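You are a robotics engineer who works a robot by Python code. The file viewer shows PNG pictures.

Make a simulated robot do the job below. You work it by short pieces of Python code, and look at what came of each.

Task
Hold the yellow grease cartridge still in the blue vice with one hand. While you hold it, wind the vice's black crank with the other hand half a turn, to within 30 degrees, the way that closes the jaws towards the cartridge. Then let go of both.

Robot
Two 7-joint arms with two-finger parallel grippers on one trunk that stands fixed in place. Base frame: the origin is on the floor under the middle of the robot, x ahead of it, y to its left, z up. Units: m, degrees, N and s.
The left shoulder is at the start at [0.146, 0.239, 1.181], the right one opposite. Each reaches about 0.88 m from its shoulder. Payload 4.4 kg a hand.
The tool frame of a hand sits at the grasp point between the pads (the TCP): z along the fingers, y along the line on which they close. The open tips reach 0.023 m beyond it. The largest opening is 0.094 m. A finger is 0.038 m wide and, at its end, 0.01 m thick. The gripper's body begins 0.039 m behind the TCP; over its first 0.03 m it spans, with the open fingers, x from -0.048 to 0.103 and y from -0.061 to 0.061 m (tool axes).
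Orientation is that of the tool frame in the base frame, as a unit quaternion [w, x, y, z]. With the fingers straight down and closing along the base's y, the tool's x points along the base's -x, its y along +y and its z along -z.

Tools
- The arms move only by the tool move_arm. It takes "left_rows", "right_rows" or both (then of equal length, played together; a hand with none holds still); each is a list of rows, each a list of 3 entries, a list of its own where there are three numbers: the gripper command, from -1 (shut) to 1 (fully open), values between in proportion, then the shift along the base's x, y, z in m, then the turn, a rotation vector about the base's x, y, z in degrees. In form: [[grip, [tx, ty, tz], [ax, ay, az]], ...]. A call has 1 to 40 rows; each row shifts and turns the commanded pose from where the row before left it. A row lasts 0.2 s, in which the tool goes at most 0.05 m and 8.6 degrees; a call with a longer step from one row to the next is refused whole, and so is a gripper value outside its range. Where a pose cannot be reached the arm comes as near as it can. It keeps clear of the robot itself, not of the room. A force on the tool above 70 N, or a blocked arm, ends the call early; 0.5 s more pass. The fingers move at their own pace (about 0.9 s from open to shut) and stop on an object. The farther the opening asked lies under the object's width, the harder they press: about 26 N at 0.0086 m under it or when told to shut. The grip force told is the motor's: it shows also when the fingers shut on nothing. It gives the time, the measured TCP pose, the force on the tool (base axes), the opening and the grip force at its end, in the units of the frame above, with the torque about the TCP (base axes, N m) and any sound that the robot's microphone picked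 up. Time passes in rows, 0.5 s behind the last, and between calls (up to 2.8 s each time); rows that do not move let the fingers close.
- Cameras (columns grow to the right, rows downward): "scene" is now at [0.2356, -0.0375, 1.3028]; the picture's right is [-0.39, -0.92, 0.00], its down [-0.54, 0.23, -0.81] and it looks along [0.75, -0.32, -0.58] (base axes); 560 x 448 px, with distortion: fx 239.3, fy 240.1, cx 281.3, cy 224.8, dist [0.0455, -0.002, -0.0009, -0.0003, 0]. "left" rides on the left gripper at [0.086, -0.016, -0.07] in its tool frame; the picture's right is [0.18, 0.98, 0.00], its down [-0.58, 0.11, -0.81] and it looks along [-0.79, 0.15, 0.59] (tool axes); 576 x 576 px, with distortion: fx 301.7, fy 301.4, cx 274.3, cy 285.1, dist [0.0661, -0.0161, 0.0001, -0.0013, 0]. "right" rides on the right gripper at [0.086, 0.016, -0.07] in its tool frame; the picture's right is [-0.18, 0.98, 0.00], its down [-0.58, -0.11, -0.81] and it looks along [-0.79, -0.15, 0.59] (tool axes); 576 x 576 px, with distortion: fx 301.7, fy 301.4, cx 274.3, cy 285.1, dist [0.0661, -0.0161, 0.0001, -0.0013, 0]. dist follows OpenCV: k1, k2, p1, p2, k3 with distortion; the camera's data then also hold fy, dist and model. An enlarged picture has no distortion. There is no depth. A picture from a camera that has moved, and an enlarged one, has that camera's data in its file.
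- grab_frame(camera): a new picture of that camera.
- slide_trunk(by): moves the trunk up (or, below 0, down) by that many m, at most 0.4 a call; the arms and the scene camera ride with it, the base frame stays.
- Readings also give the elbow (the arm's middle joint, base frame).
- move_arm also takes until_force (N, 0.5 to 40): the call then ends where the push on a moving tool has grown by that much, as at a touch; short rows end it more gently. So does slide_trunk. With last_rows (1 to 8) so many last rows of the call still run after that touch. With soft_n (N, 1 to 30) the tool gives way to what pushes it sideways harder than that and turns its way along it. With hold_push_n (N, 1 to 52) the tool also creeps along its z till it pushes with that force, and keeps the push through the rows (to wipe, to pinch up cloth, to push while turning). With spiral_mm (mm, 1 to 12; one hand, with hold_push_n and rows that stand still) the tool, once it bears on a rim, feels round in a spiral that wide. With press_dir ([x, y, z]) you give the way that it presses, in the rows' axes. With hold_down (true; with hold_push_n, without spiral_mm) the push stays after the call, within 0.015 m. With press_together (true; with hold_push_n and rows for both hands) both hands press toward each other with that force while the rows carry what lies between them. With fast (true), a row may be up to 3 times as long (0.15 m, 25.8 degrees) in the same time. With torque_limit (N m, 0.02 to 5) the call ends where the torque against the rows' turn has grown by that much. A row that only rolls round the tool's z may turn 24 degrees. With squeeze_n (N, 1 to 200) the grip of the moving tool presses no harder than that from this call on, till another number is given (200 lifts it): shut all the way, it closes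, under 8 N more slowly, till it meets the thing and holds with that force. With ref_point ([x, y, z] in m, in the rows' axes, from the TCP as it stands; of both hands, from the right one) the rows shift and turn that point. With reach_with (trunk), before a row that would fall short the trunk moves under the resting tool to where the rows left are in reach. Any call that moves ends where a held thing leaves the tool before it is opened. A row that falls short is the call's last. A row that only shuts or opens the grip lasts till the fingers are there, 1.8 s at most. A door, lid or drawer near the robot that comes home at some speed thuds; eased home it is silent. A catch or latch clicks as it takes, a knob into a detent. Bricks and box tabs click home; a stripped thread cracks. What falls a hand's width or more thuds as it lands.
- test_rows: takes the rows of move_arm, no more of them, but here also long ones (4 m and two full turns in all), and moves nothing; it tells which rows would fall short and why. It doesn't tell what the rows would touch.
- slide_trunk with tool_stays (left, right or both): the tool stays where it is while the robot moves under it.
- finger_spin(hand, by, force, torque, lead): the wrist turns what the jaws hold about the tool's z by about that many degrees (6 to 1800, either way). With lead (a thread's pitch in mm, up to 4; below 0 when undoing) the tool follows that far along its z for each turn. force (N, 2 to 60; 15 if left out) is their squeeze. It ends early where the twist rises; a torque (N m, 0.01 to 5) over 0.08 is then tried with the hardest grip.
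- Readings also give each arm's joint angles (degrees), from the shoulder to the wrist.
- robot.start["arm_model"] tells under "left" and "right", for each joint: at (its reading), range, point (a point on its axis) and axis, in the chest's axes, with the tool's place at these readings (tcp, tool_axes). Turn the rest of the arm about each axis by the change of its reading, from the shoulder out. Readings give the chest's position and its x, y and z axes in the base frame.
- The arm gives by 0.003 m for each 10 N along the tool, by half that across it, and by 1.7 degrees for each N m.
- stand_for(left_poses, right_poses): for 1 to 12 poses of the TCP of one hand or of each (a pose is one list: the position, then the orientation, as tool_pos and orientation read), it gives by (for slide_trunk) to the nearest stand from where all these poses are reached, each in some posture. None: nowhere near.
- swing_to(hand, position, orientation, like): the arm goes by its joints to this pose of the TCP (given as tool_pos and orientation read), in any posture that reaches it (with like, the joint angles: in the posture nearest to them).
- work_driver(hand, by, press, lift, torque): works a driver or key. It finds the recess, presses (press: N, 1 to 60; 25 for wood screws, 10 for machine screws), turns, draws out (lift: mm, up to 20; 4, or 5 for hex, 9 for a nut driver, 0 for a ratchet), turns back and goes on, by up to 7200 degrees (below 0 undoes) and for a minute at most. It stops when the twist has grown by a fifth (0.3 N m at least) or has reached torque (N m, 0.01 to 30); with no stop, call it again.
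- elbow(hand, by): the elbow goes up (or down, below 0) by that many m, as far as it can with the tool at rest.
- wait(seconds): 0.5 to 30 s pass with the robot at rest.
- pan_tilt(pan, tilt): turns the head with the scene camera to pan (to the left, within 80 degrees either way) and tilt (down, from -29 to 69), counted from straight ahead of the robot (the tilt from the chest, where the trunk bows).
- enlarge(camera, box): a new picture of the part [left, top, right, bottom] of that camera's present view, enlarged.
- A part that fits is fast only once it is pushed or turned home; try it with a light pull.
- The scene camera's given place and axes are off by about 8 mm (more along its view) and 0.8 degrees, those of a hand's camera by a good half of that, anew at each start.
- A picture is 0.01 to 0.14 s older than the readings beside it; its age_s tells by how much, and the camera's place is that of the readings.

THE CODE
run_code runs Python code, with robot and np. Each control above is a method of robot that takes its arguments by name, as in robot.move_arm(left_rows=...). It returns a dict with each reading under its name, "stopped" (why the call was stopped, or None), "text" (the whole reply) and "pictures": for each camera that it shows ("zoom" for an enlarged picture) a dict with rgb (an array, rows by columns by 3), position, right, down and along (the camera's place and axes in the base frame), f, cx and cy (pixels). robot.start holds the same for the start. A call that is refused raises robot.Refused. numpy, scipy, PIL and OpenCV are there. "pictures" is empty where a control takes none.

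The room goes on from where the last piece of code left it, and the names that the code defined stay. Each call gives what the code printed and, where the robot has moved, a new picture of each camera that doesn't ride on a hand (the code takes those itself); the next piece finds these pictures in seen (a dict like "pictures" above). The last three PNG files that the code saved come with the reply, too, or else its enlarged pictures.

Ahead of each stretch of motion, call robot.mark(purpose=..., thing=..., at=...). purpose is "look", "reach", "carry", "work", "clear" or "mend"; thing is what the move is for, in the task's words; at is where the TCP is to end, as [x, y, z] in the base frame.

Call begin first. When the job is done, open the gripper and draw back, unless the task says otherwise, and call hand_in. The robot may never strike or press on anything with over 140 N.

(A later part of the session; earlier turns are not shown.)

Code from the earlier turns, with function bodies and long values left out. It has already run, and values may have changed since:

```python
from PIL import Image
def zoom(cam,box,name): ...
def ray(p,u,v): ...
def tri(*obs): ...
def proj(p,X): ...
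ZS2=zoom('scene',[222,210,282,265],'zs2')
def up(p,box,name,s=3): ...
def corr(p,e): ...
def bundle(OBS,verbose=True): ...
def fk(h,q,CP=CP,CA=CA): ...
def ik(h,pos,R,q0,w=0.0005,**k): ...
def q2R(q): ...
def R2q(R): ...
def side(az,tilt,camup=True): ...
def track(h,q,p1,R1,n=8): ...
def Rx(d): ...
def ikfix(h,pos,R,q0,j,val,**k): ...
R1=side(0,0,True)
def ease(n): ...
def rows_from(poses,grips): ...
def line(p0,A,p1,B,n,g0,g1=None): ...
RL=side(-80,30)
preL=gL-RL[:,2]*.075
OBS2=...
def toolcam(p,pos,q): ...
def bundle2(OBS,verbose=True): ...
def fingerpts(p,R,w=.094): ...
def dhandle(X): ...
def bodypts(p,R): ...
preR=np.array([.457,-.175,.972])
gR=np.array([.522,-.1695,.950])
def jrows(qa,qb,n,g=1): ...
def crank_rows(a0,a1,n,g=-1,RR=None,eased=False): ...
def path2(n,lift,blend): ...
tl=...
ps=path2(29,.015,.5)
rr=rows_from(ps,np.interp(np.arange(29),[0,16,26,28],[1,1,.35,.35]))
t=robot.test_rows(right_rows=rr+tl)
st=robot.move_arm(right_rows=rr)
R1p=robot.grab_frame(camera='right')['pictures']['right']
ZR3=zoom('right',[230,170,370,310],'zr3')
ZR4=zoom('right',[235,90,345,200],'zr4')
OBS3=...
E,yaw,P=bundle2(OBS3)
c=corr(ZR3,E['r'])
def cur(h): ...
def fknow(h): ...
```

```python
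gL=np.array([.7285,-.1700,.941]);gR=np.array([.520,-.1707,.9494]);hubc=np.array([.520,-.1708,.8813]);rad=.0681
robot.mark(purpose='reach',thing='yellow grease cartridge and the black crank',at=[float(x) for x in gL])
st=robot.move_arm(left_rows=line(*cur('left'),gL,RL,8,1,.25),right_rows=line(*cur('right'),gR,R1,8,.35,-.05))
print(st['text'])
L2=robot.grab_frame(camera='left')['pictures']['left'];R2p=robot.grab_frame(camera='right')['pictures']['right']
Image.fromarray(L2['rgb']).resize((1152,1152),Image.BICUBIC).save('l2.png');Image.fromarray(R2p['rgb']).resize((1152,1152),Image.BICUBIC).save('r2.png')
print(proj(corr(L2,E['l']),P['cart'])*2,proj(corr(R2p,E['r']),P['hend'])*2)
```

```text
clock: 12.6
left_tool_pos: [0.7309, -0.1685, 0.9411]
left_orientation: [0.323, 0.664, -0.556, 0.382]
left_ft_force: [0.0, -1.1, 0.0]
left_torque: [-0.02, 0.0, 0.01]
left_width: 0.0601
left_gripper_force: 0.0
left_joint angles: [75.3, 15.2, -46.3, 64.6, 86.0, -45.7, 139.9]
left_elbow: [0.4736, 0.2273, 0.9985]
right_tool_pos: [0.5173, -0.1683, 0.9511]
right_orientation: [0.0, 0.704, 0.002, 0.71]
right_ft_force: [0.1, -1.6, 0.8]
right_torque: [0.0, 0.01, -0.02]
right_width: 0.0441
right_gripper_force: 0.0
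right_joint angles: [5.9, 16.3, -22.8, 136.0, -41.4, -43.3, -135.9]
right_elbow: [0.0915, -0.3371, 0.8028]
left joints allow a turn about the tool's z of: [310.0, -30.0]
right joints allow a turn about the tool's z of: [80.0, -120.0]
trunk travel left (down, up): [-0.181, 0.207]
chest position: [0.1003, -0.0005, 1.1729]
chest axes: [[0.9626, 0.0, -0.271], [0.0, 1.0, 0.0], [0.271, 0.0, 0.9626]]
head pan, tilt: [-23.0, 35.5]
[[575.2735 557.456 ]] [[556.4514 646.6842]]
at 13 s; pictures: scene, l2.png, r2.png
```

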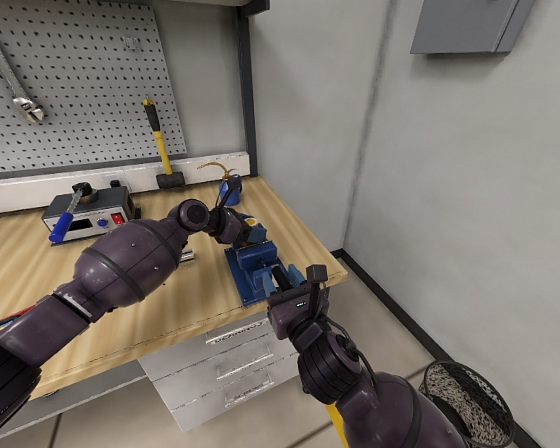

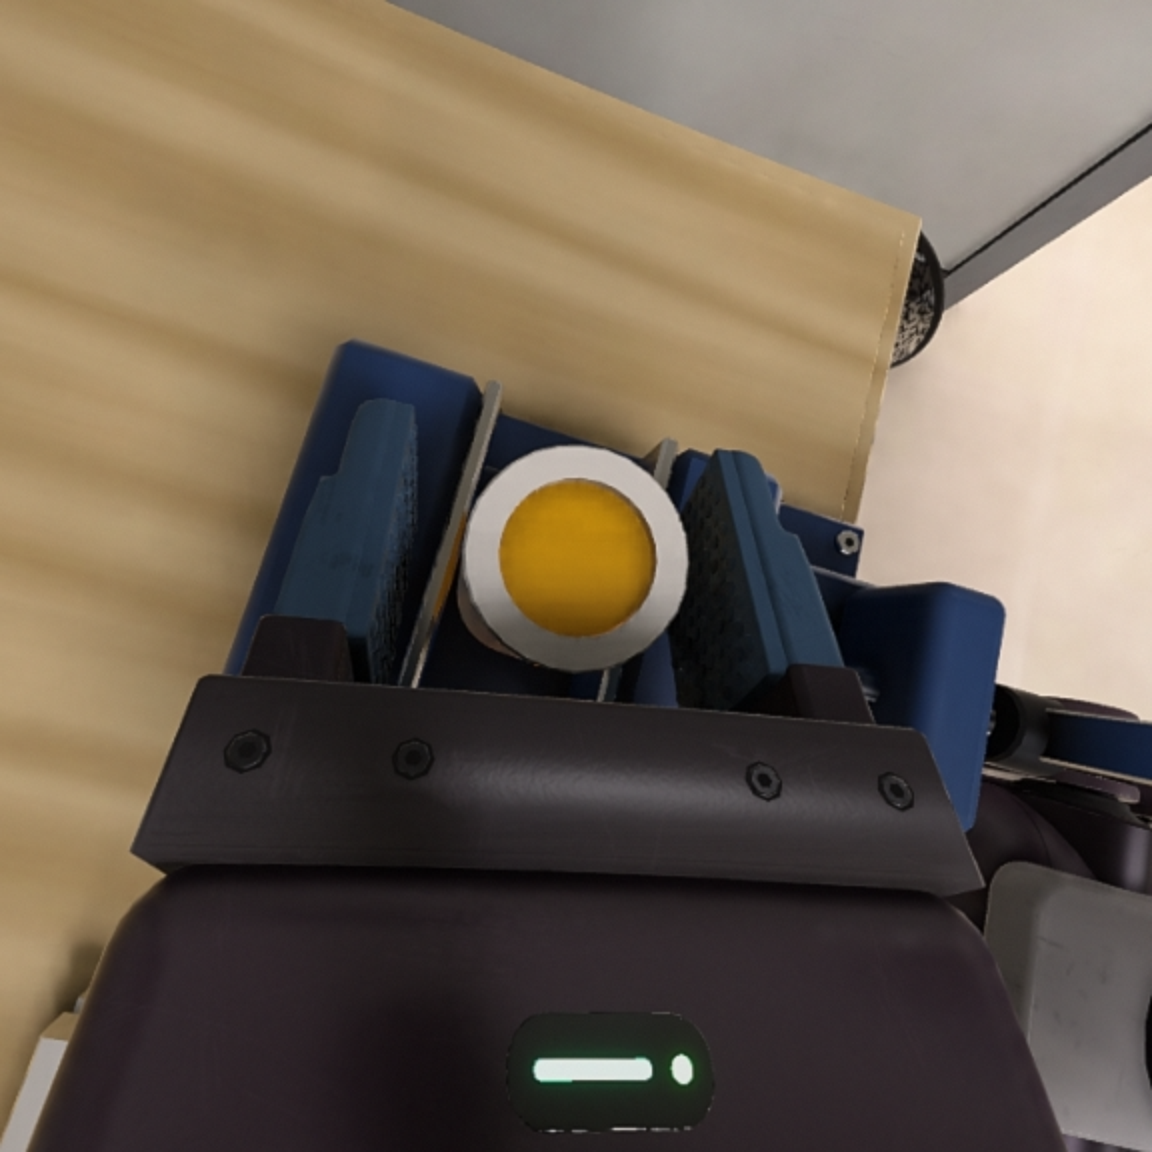

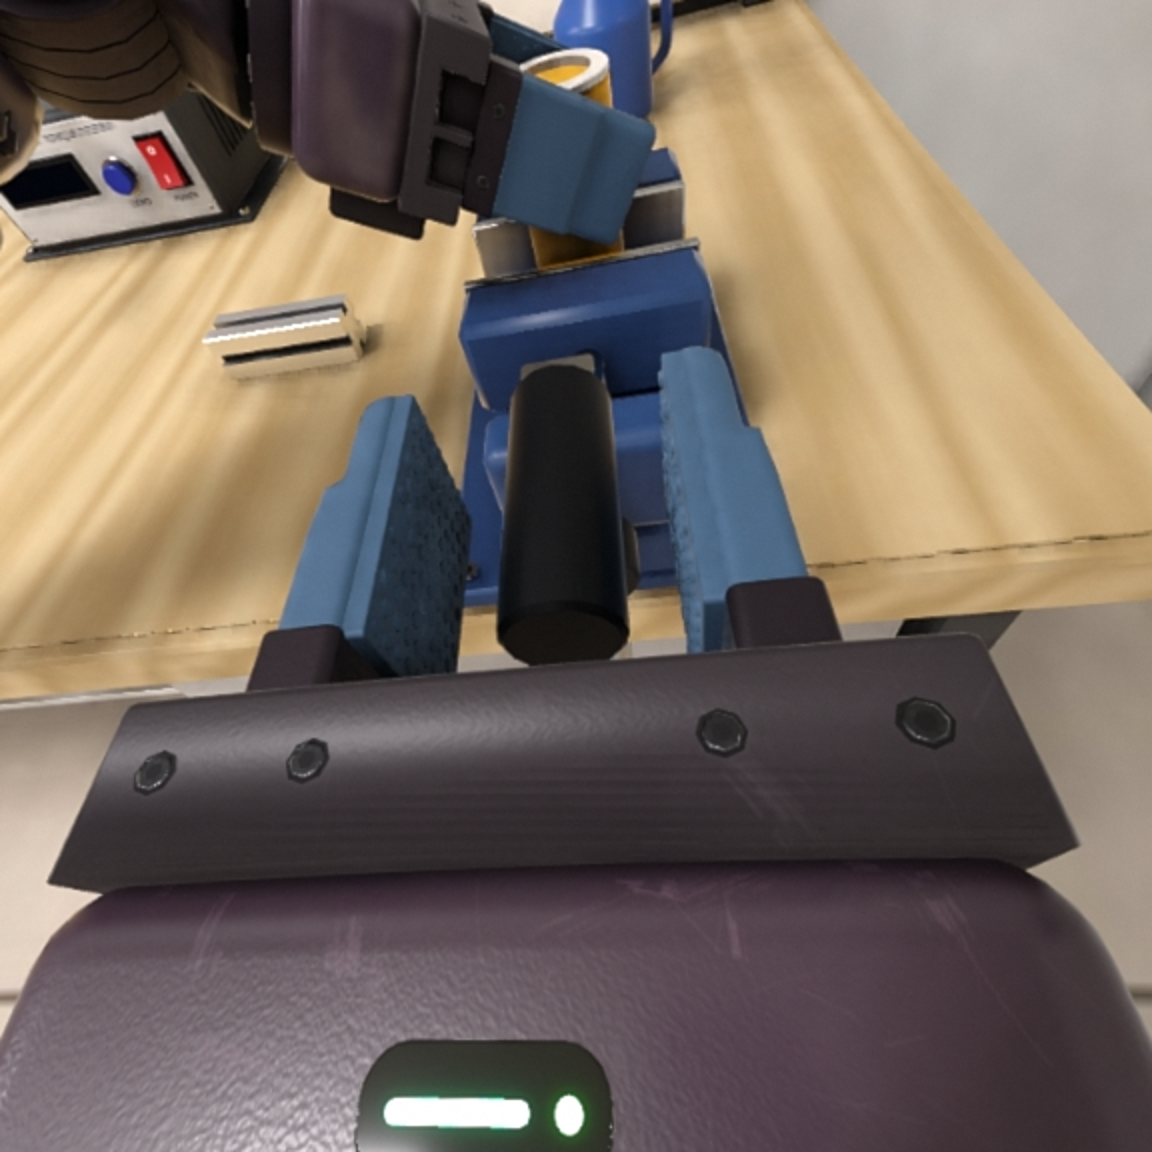

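```python
def sym(T,a,b,w):
    oa,da=ray(T,a[0]/2,a[1]/2);ob,db=ray(T,b[0]/2,b[1]/2)
    t=np.linalg.lstsq(np.stack([-da,db],1),np.array([0,w,0]),rcond=None)[0]
    return (oa+t[0]*da+ob+t[1]*db)/2
TLc=corr(toolcam(L2,st['left_tool_pos'],st['left_orientation']),E['l']);TRc=corr(toolcam(R2p,st['right_tool_pos'],st['right_orientation']),E['r'])
print('L tips mid',sym(TLc,(412,404),(719,451),.062),'bases',sym(TLc,(345,621),(791,664),.072),'screws',sym(TLc,(247,750),(896,791),.0726))
p,R=cur('left');o,d=ray(corr(L2,E['l']),577/2,557/2);X=o+d*(P['cart'][2]-o[2])/d[2];print('cart',X,'tool',R.T@(X-p))
print('R tips mid',sym(TRc,(411,396),(664,353),.046),'bases',sym(TRc,(340,626),(727,587),.056),'screws',sym(TRc,(154,771),(924,721),.0726))
p,R=cur('right');o,d=ray(corr(R2p,E['r']),564/2,642/2);X=o+d*(P['hend'][2]-o[2])/d[2];print('hend',X,'tool',R.T@(X-p))
print('handle by width',sym(TRc,(497,634),(630,626),.0216))
print(fknow('left'),fknow('right'))
ZL5=zoom('left',[180,170,380,370],'zl5')
```

```text
L tips mid [0.0184 0.0025 0.0234] bases [ 0.0141  0.0038 -0.0227] screws [ 0.0307  0.0012 -0.0482]
cart [ 0.728  -0.171   0.9591] tool [ 0.0165  0.0034 -0.0073]
R tips mid [0.0189 0.002  0.0218] bases [ 0.0138  0.0004 -0.0236] screws [ 0.0305  0.0029 -0.0495]
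hend [ 0.4961 -0.1719  0.9494] tool [-0.0015  0.0036 -0.0212]
handle by width [ 0.0016  0.0038 -0.0208]
[ 0.7298 -0.1695  0.9407] [ 0.5184 -0.1686  0.9498]
zl5 2.90 times; it has an f, cx and cy of its own (576, 576, 3) {'position': array([ 0.7434, -0.1492,  1.0499]), 'right': array([-0.9513, -0.2612,  0.1638]), 'down': array([-0.2794,  0.9551, -0.0993]), 'along': array([-0.1304, -0.1403, -0.9815]), 'f': 874.4, 'cx': 271.3, 'cy': 330.8, 'age_s': 0.049}
at 13 s; pictures: zl5.png
```

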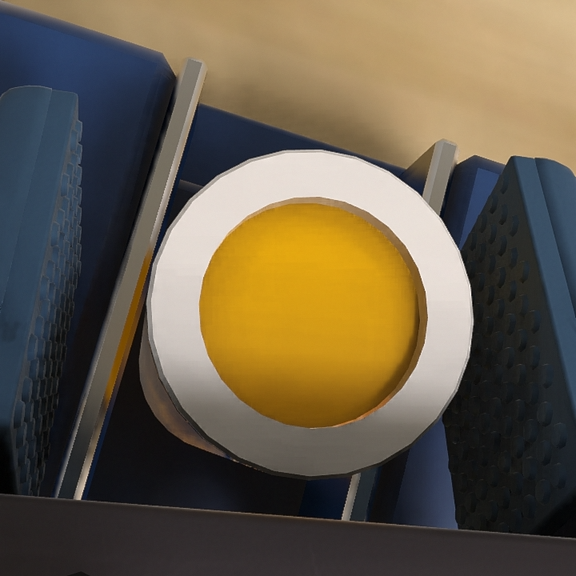

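```python
robot.mark(purpose='reach',thing='yellow grease cartridge',at=[.7297,-.169,.941])
st=robot.move_arm(left_rows=[[-1,[-.0012,-.0004,0],[0,0,0]],[-1,[0,0,0],[0,0,0]],[-1,[0,0,0],[0,0,0]],[-1,[0,0,0],[0,0,0]]],squeeze_n=18)
print(st['text'])
ZL6=zoom('left',[180,170,380,370],'zl6')
ZR6=zoom('right',[210,0,370,160],'zr6')
```

```text
clock: 13.6
left_tool_pos: [0.7291, -0.1683, 0.9404]
left_orientation: [0.322, 0.665, -0.555, 0.382]
left_ft_force: [0.8, 0.2, 0.3]
left_mean force: [0.16, 0.4, -0.01]
left_torque: [0.05, -0.06, 0.03]
left_width: 0.0392
left_gripper_force: 17.4
left_joint angles: [75.2, 15.2, -46.4, 64.9, 85.8, -45.6, 140.2]
left_elbow: [0.4744, 0.2279, 0.9996]
right_tool_pos: [0.5172, -0.1682, 0.9511]
right_orientation: [0.0, 0.704, 0.001, 0.71]
right_ft_force: [-1.0, 0.4, 0.1]
right_mean force: [-0.04, 0.01, 0.05]
right_torque: [0.02, -0.01, 0.03]
right_width: 0.0441
right_gripper_force: 0.0
right_joint angles: [5.9, 16.3, -22.8, 136.0, -41.4, -43.3, -135.9]
right_elbow: [0.0915, -0.3371, 0.8028]
left joints allow a turn about the tool's z of: [310.0, -30.0]
trunk travel left (down, up): [-0.181, 0.207]
chest position: [0.1002, -0.0005, 1.1729]
chest axes: [[0.9626, 0.0, -0.2709], [0.0, 1.0, 0.0], [0.2709, 0.0, 0.9626]]
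head pan, tilt: [-23.0, 35.5]
zl6 2.90 times; it has an f, cx and cy of its own (576, 576, 3) {'position': array([ 0.7417, -0.1495,  1.0514]), 'right': array([-0.9514, -0.2606,  0.1642]), 'down': array([-0.2787,  0.9552, -0.0993]), 'along': array([-0.131 , -0.1402, -0.9815]), 'f': 874.4, 'cx': 271.3, 'cy': 330.8, 'age_s': 0.046}
zr6 3.65 times; it has an f, cx and cy of its own (576, 576, 3) {'position': array([ 0.4479, -0.1863,  1.0357]), 'right': array([ 0.0035, -0.9834, -0.1813]), 'down': array([-0.802 ,  0.1056, -0.5879]), 'along': array([ 0.5973,  0.1475, -0.7884]), 'f': 1101.8, 'cx': 231.3, 'cy': 1012.5, 'age_s': 0.038}
at 14 s; pictures: scene, zl6.png, zr6.png
```

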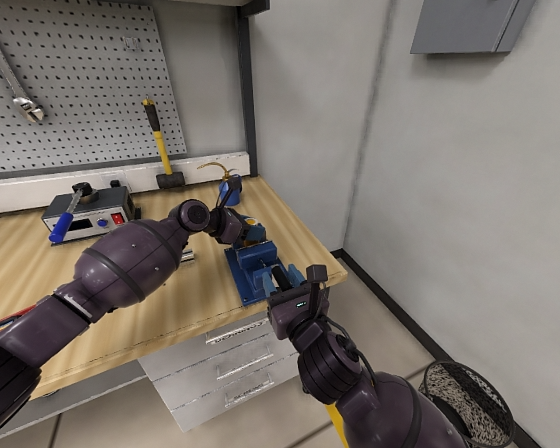

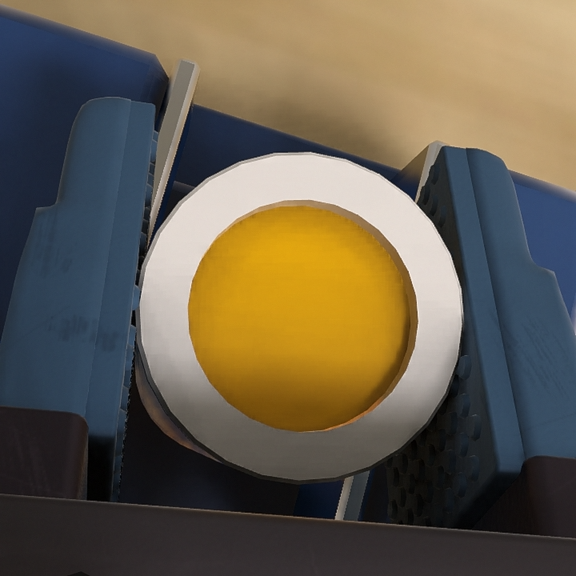

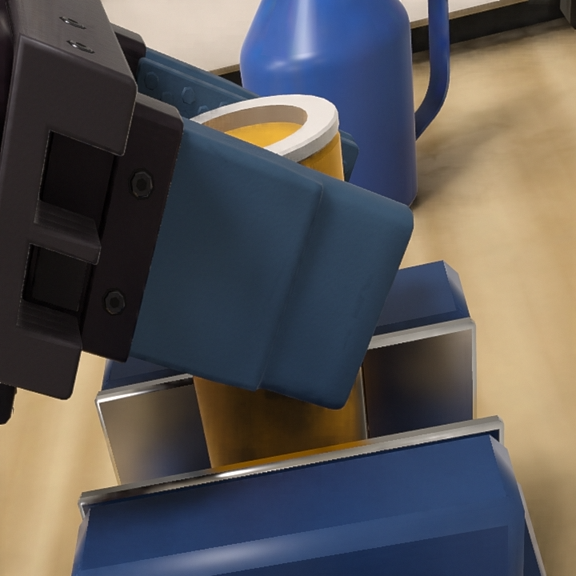

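```python
JL0=zoom('left',[230,175,350,295],'jl0');JS0=zoom('scene',[228,220,288,275],'js0');JB0=zoom('left',[270,310,330,370],'jb0')
robot.mark(purpose='reach',thing="vice's black crank",at=[.519,-.1705,.950])
st=robot.move_arm(right_rows=[[-.3,[.002,-.002,-.0008],[0,.4,0]],[-1,[0,0,0],[0,0,0]]],squeeze_n=22)
print(st['right_tool_pos'],st['right_width'],st['right_gripper_force'],st['right_ft_force'],st['right_torque'],st['left_width'],st['left_gripper_force'],fknow('right'))
assert .016<st['right_width']<.026 and st['right_gripper_force']>10 and st['left_gripper_force']>10
t=robot.test_rows(right_rows=crank_rows(0,180,30));assert 'every row' in t['text'],t['text']
robot.mark(purpose='work',thing="vice's black crank",at=[.519,-.1707,.813])
st=robot.move_arm(right_rows=crank_rows(0,60,11,eased=True))
print(st['text'])
JL1=zoom('left',[230,175,350,295],'jl1');JS1=zoom('scene',[228,220,288,275],'js1');JB1=zoom('left',[270,310,330,370],'jb1')
def pair(name,*ps):Image.fromarray(np.concatenate([p['rgb'] for p in ps],1)).save(name+'.png')
pair('pl',JL0,JL1);pair('pb',JB0,JB1);pair('ps',JS0,JS1)
```

```text
jl0 4.82 times; it has an f, cx and cy of its own (576, 576, 3) {'position': array([ 0.7417, -0.1495,  1.0514]), 'right': array([-0.9514, -0.2606,  0.1642]), 'down': array([-0.2787,  0.9552, -0.0993]), 'along': array([-0.131 , -0.1402, -0.9815]), 'f': 1453.0, 'cx': 212.7, 'cy': 527.4, 'age_s': 0.046}
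js0 8.14 times; it has an f, cx and cy of its own (445, 560, 3) {'position': array([ 0.2357, -0.0375,  1.3026]), 'right': array([-0.3902, -0.9207,  0.    ]), 'down': array([-0.535 ,  0.2267, -0.8139]), 'along': array([ 0.7494, -0.3176, -0.581 ]), 'f': 1947.6, 'cx': 469.0, 'cy': 38.9, 'age_s': 0.043}
jb0 9.62 times; it has an f, cx and cy of its own (576, 576, 3) {'position': array([ 0.7417, -0.1495,  1.0514]), 'right': array([-0.9514, -0.2606,  0.1642]), 'down': array([-0.2787,  0.9552, -0.0993]), 'along': array([-0.131 , -0.1402, -0.9815]), 'f': 2902.0, 'cx': 41.2, 'cy': -238.3, 'age_s': 0.046}
[0.5212, -0.1692, 0.9494] 0.0218 20.6 [0.7, -0.1, 0.7] [0.0, 0.0, -0.01] 0.0391 17.5 [ 0.5204 -0.1704  0.949 ]
clock: 17.6
left_tool_pos: [0.7292, -0.1682, 0.9404]
left_orientation: [0.323, 0.664, -0.556, 0.382]
left_ft_force: [0.3, -1.0, 0.0]
left_torque: [0.0, -0.04, 0.02]
left_width: 0.0391
left_gripper_force: 16.8
left_joint angles: [75.2, 15.1, -46.4, 64.8, 85.8, -45.6, 140.1]
left_elbow: [0.4757, 0.2286, 0.9994]
right_tool_pos: [0.5215, -0.228, 0.915]
right_orientation: [-0.353, 0.615, -0.352, 0.611]
right_ft_force: [1.4, 5.7, 0.4]
right_torque: [-0.05, 0.16, -0.29]
right_width: 0.0218
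right_gripper_force: 21.0
right_joint angles: [-2.3, 5.8, -6.6, 132.6, -16.6, -25.7, -101.4]
right_elbow: [0.0353, -0.2765, 0.8045]
right joints allow a turn about the tool's z of: [70.0, -160.0]
trunk travel left (down, up): [-0.181, 0.207]
chest position: [0.1001, -0.0002, 1.1728]
chest axes: [[0.9628, -0.0001, -0.2702], [0.0, 1.0, -0.0004], [0.2702, 0.0003, 0.9628]]
head pan, tilt: [-23.0, 35.5]
jl1 4.82 times; it has an f, cx and cy of its own (576, 576, 3) {'position': array([ 0.7418, -0.1494,  1.0514]), 'right': array([-0.9514, -0.2602,  0.1645]), 'down': array([-0.2785,  0.9552, -0.0999]), 'along': array([-0.1312, -0.1408, -0.9813]), 'f': 1453.0, 'cx': 212.7, 'cy': 527.4, 'age_s': 0.053}
js1 8.14 times; it has an f, cx and cy of its own (445, 560, 3) {'position': array([ 0.2357, -0.0371,  1.3029]), 'right': array([-0.3902, -0.9207,  0.0004]), 'down': array([-0.5352,  0.2264, -0.8138]), 'along': array([ 0.7492, -0.3178, -0.5811]), 'f': 1947.6, 'cx': 469.0, 'cy': 38.9, 'age_s': 0.05}
jb1 9.62 times; it has an f, cx and cy of its own (576, 576, 3) {'position': array([ 0.7418, -0.1494,  1.0514]), 'right': array([-0.9514, -0.2602,  0.1645]), 'down': array([-0.2785,  0.9552, -0.0999]), 'along': array([-0.1312, -0.1408, -0.9813]), 'f': 2902.0, 'cx': 41.2, 'cy': -238.3, 'age_s': 0.053}
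at 18 s; pictures: scene, pl.png, pb.png, ps.png
```

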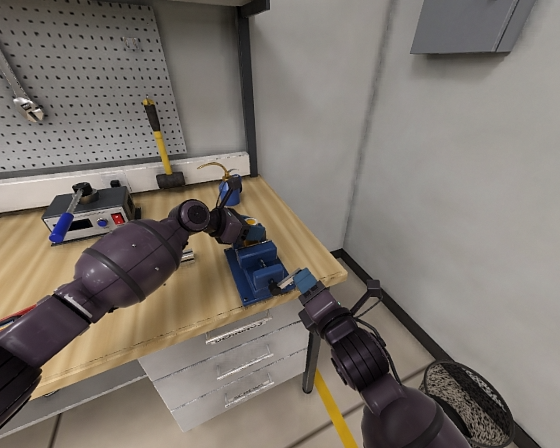

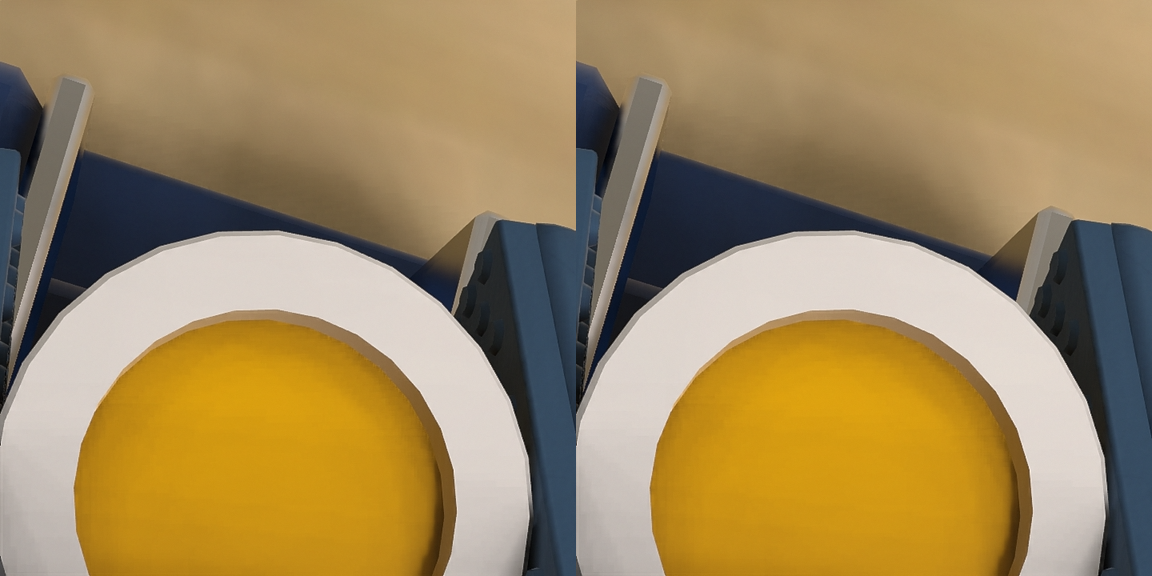

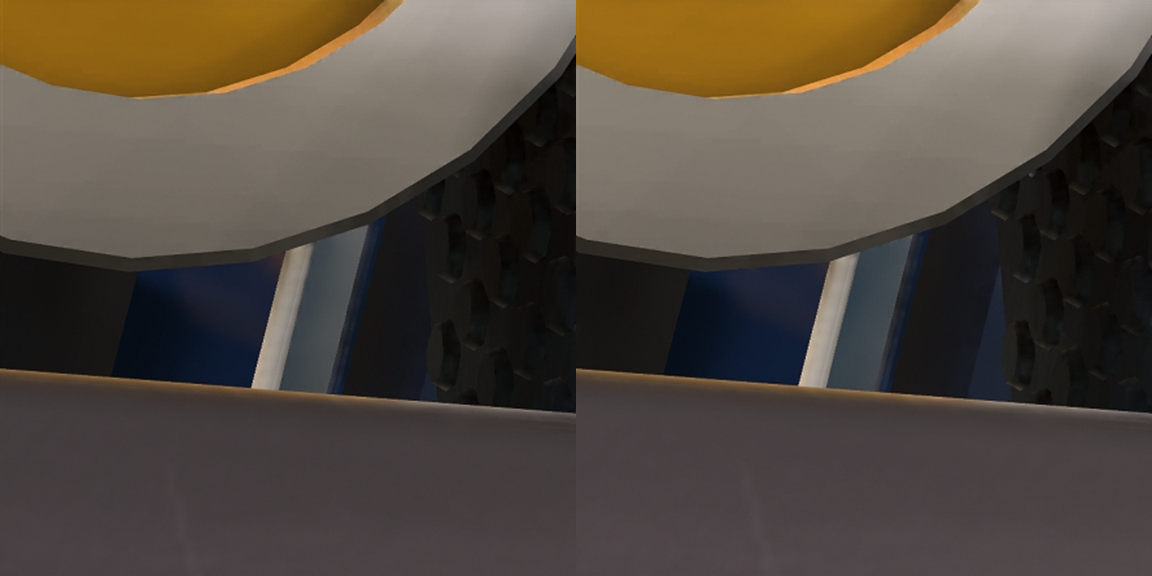

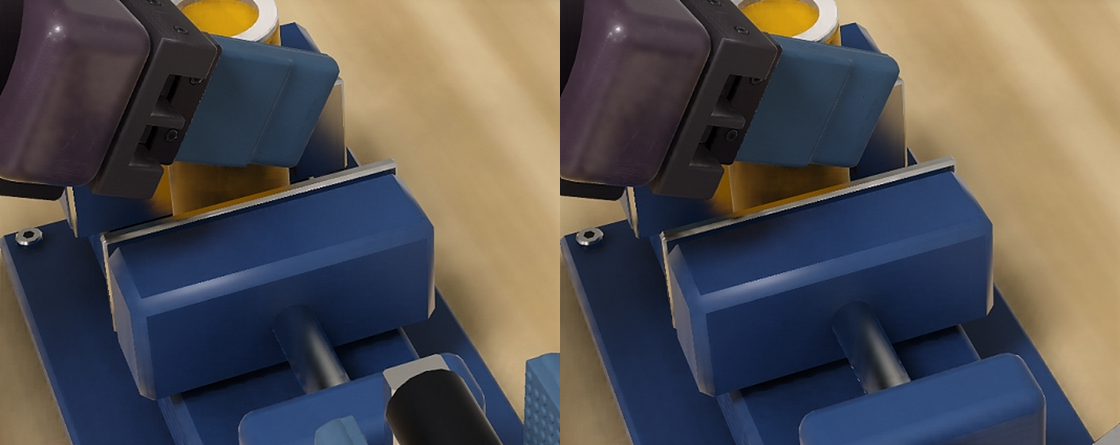

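```python
rr=crank_rows(60,181,19,eased=True)
t=robot.test_rows(right_rows=rr);assert 'every row' in t['text'],t['text']
robot.mark(purpose='work',thing="vice's black crank",at=[.520,-.170,.813])
st=robot.move_arm(right_rows=rr)
print(st['text'])
JL2=zoom('left',[230,175,350,295],'jl2');JS2=zoom('scene',[205,205,335,335],'js2')
R3p=robot.grab_frame(camera='right')['pictures']['right']
pair('pl',JL0,JL2);Image.fromarray(JS2['rgb']).save('js2.png');Image.fromarray(R3p['rgb']).resize((1152,1152),Image.BICUBIC).save('r3.png')
```

```text
clock: 22.9
left_tool_pos: [0.7297, -0.1705, 0.9396]
left_orientation: [0.321, 0.664, -0.556, 0.383]
left_ft_force: [5.8, -1.4, 0.1]
left_torque: [-0.06, -0.21, 0.06]
left_width: 0.0391
left_gripper_force: 16.0
left_joint angles: [75.3, 15.2, -46.4, 64.8, 85.6, -45.4, 140.1]
left_elbow: [0.4733, 0.2299, 0.9989]
right_tool_pos: [0.5204, -0.1707, 0.8133]
right_orientation: [0.71, 0.009, 0.704, 0.008]
right_ft_force: [-1.3, -4.0, 4.2]
right_torque: [0.02, -0.01, -0.05]
right_width: 0.0218
right_gripper_force: 20.6
right_joint angles: [-6.4, -10.0, -6.7, 116.0, -10.2, -4.4, 0.3]
right_elbow: [0.0121, -0.1783, 0.8163]
right joints allow a turn about the tool's z of: [20.0, -270.0]
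trunk travel left (down, up): [-0.181, 0.207]
chest position: [0.1003, 0.0001, 1.1724]
chest axes: [[0.9623, 0.0, -0.272], [0.0, 1.0, 0.0002], [0.272, -0.0002, 0.9623]]
head pan, tilt: [-23.0, 35.5]
jl2 4.82 times; it has an f, cx and cy of its own (576, 576, 3) {'position': array([ 0.7409, -0.1501,  1.0505]), 'right': array([-0.9516, -0.263 ,  0.1594]), 'down': array([-0.2807,  0.9545, -0.1008]), 'along': array([-0.1256, -0.1407, -0.982 ]), 'f': 1453.0, 'cx': 212.7, 'cy': 527.4, 'age_s': 0.042}
js2 3.46 times; it has an f, cx and cy of its own (445, 560, 3) {'position': array([ 0.2362, -0.0377,  1.3021]), 'right': array([-0.3901, -0.9208, -0.0001]), 'down': array([-0.5351,  0.2268, -0.8138]), 'along': array([ 0.7493, -0.3174, -0.5812]), 'f': 828.7, 'cx': 318.6, 'cy': 68.1, 'age_s': 0.039}
at 23 s; pictures: scene, pl.png, js2.png, r3.png
```

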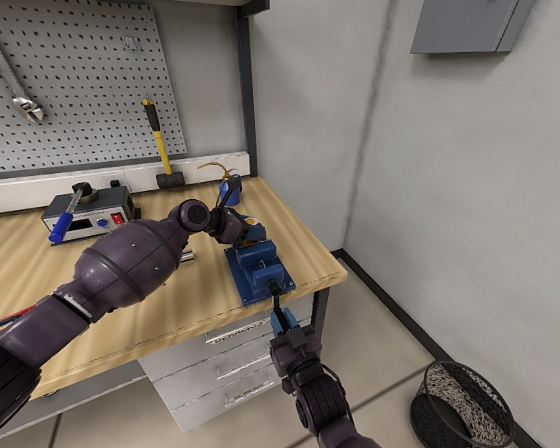

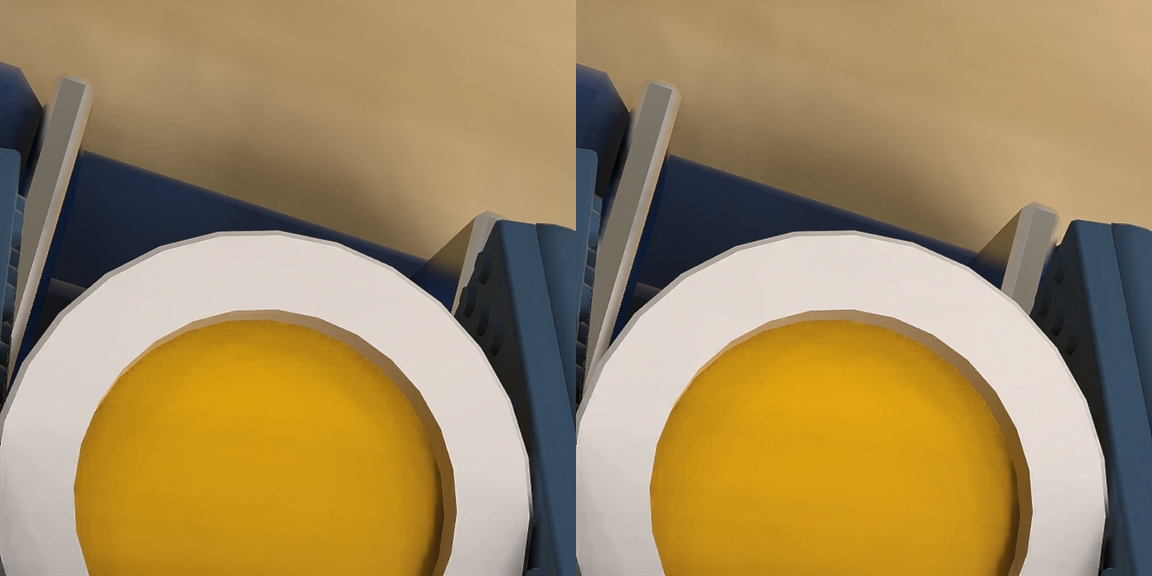

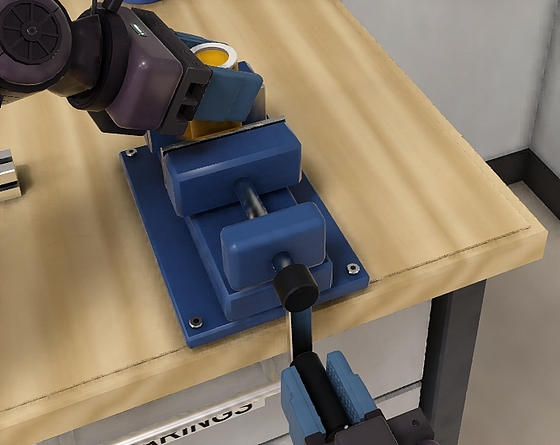

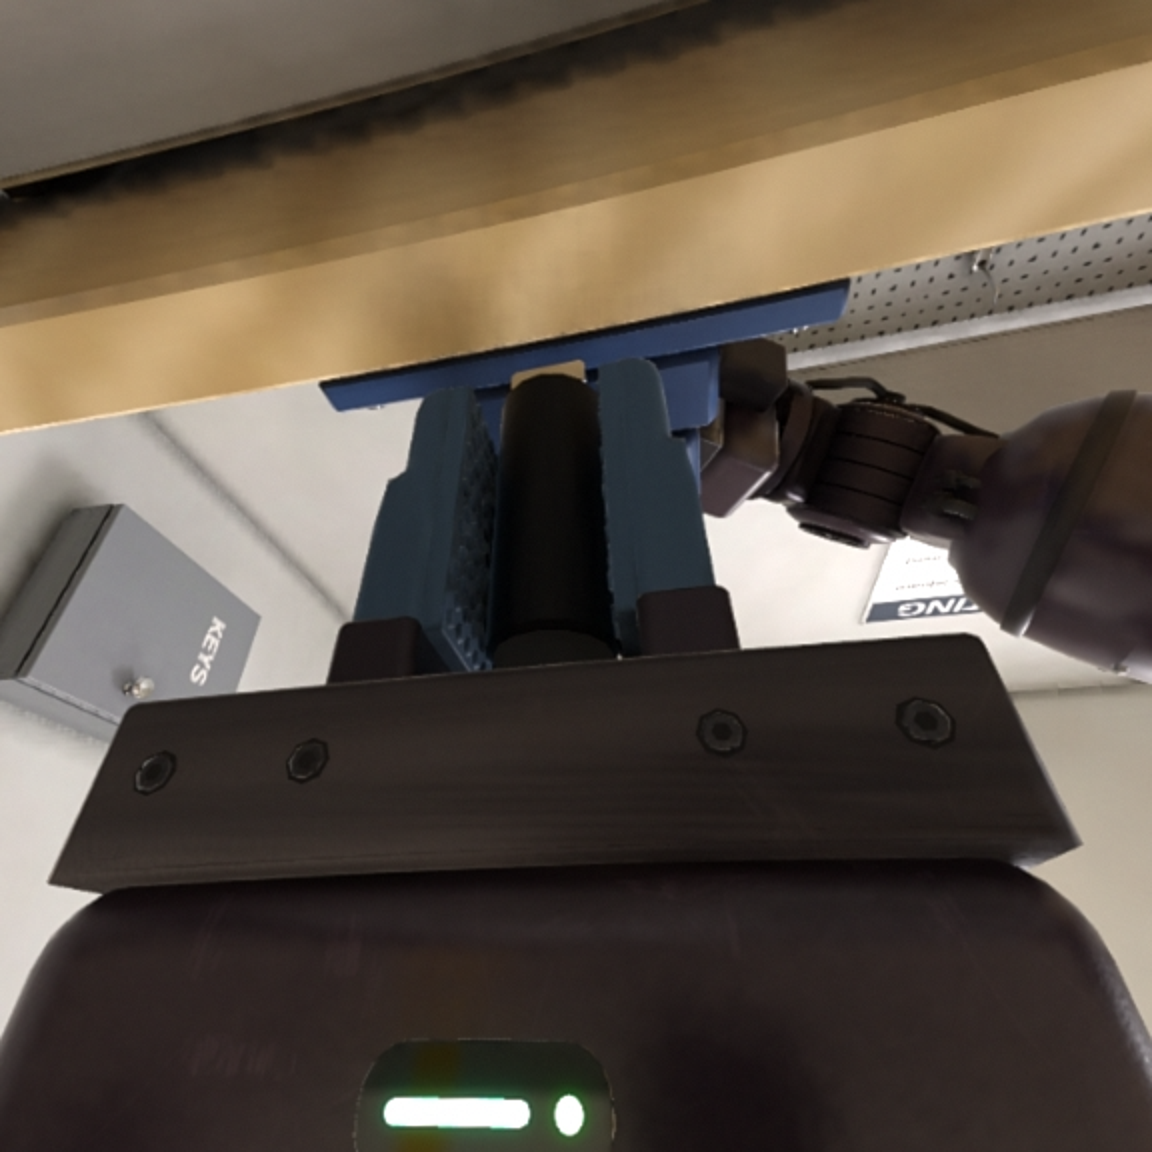

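```python
pl,Rl=cur('left');pr,Rr=cur('right')
endL=pl-RL[:,2]*.13+[0,0,.01];endR=pr+[-.10,0,0]
Z=[[0,0,0],[0,0,0]]
lr=[[-1]+Z,[.45]+Z]+line(pl,Rl,endL,Rl,8,.45,1)
rr=[[.1]+Z,[.1]+Z]+line(pr,Rr,endR,Rr,8,.1,1)
t=robot.test_rows(left_rows=lr,right_rows=rr);print(t['text']);assert 'every row' in t['text']
robot.mark(purpose='clear',thing='yellow grease cartridge and the black crank',at=[float(x) for x in endL])
st=robot.move_arm(left_rows=lr,right_rows=rr)
print(st['text'])
F1=zoom('scene',[205,205,335,335],'f1');F2=zoom('scene',[222,210,282,265],'f2')
LF=robot.grab_frame(camera='left')['pictures']['left'];RF=robot.grab_frame(camera='right')['pictures']['right']
pair('pf',ZS2,F2);pair('ph',LF,RF);Image.fromarray(F1['rgb']).save('f1.png')
for a in (150,180,210):print(a,proj(corr(F1,E['s']),np.array([P['hend'][0],-.1708,.8813])+Rx(a)@[0,0,rad]))
```

```text
every row is in reach
clock: 26.9
left_tool_pos: [0.7094, -0.0606, 1.0182]
left_orientation: [0.319, 0.667, -0.555, 0.381]
left_ft_force: [-0.8, -0.7, -0.5]
left_torque: [0.01, 0.01, 0.0]
left_width: 0.0928
left_gripper_force: 0.1
left_joint angles: [72.2, 31.8, -42.0, 86.3, 87.4, -52.3, 150.2]
left_elbow: [0.4684, 0.3375, 1.0145]
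right_tool_pos: [0.4226, -0.1691, 0.815]
right_orientation: [0.708, 0.008, 0.706, 0.006]
right_ft_force: [-0.2, -0.8, 0.3]
right_torque: [0.01, 0.0, -0.02]
right_width: 0.0919
right_gripper_force: 0.0
right_joint angles: [-23.3, -8.7, -13.7, 124.2, -10.5, 2.3, -0.5]
right_elbow: [-0.0843, -0.1775, 0.8568]
left joints allow a turn about the tool's z of: [320.0, -20.0]
right joints allow a turn about the tool's z of: [260.0, -20.0]
trunk travel left (down, up): [-0.18, 0.208]
chest position: [0.1003, 0.0003, 1.1723]
chest axes: [[0.9622, 0.0, -0.2723], [0.0, 1.0, 0.0], [0.2723, 0.0, 0.9622]]
head pan, tilt: [-23.0, 35.5]
f1 3.46 times; it has an f, cx and cy of its own (445, 560, 3) {'position': array([ 0.2362, -0.0376,  1.3021]), 'right': array([-0.3902, -0.9207,  0.    ]), 'down': array([-0.535 ,  0.2268, -0.8138]), 'along': array([ 0.7493, -0.3175, -0.5811]), 'f': 828.7, 'cx': 318.6, 'cy': 68.1, 'age_s': 0.049}
f2 8.13 times; it has an f, cx and cy of its own (445, 560, 3) {'position': array([ 0.2362, -0.0376,  1.3021]), 'right': array([-0.3902, -0.9207,  0.    ]), 'down': array([-0.535 ,  0.2268, -0.8138]), 'along': array([ 0.7493, -0.3175, -0.5811]), 'f': 1944.9, 'cx': 517.4, 'cy': 119.9, 'age_s': 0.049}
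150 [[386.6116 408.8846]]
180 [[338.2812 436.6973]]
210 [[288.3148 449.0296]]
at 27 s; pictures: scene, pf.png, ph.png, f1.png
```

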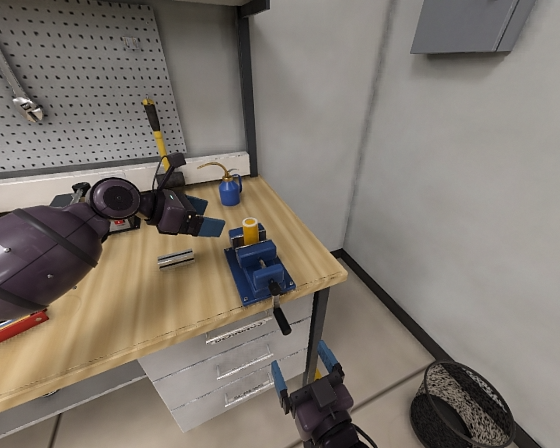

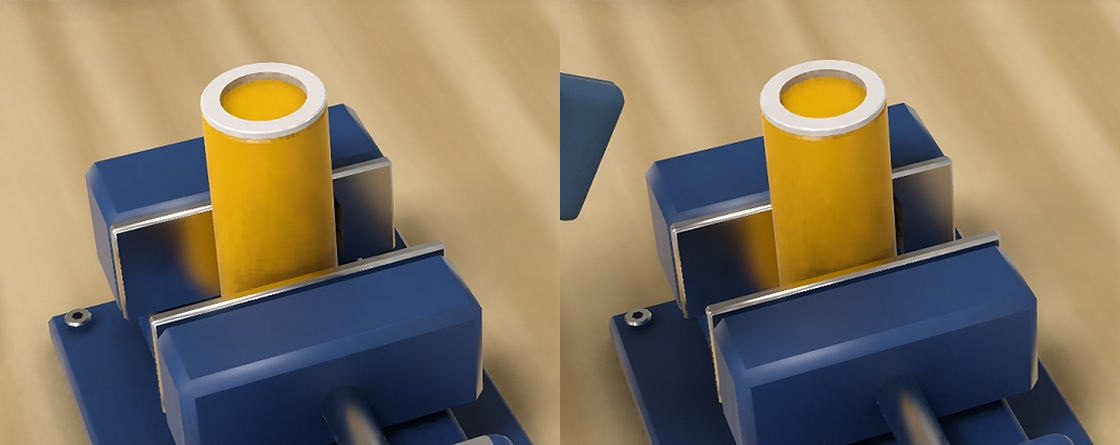

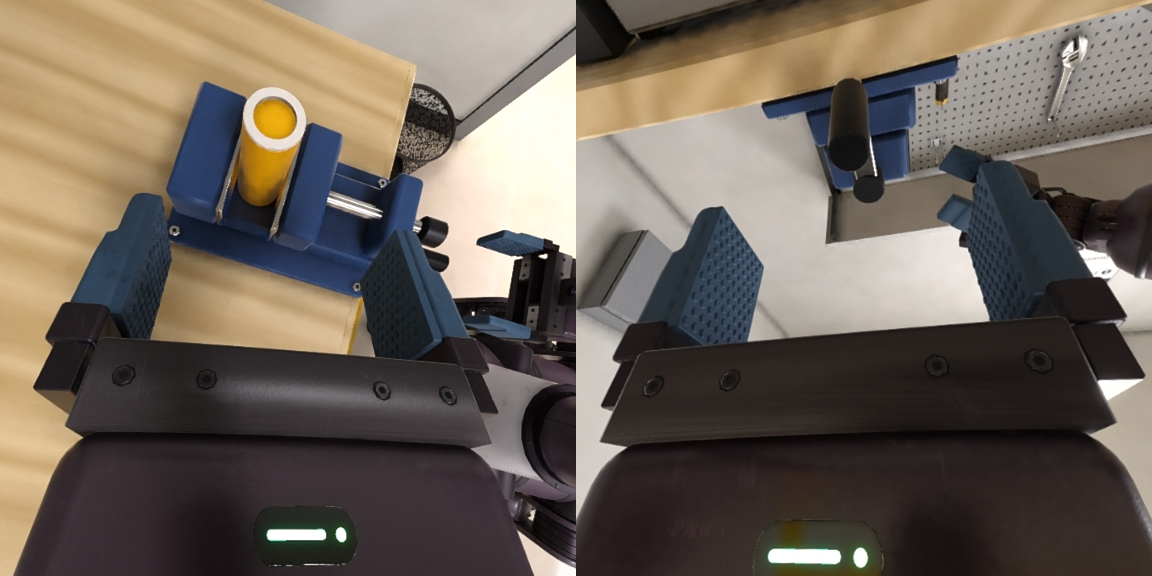

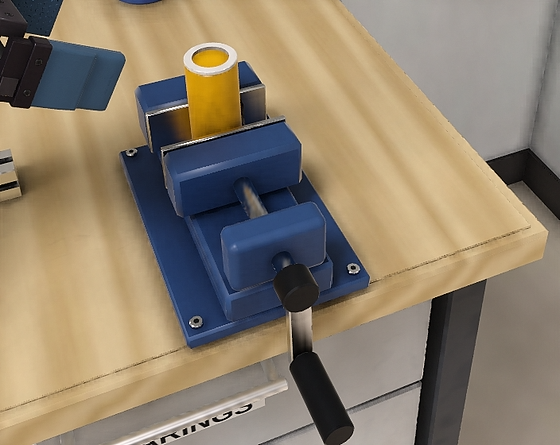

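Request:
hand_in()

```text
Handed in.
```

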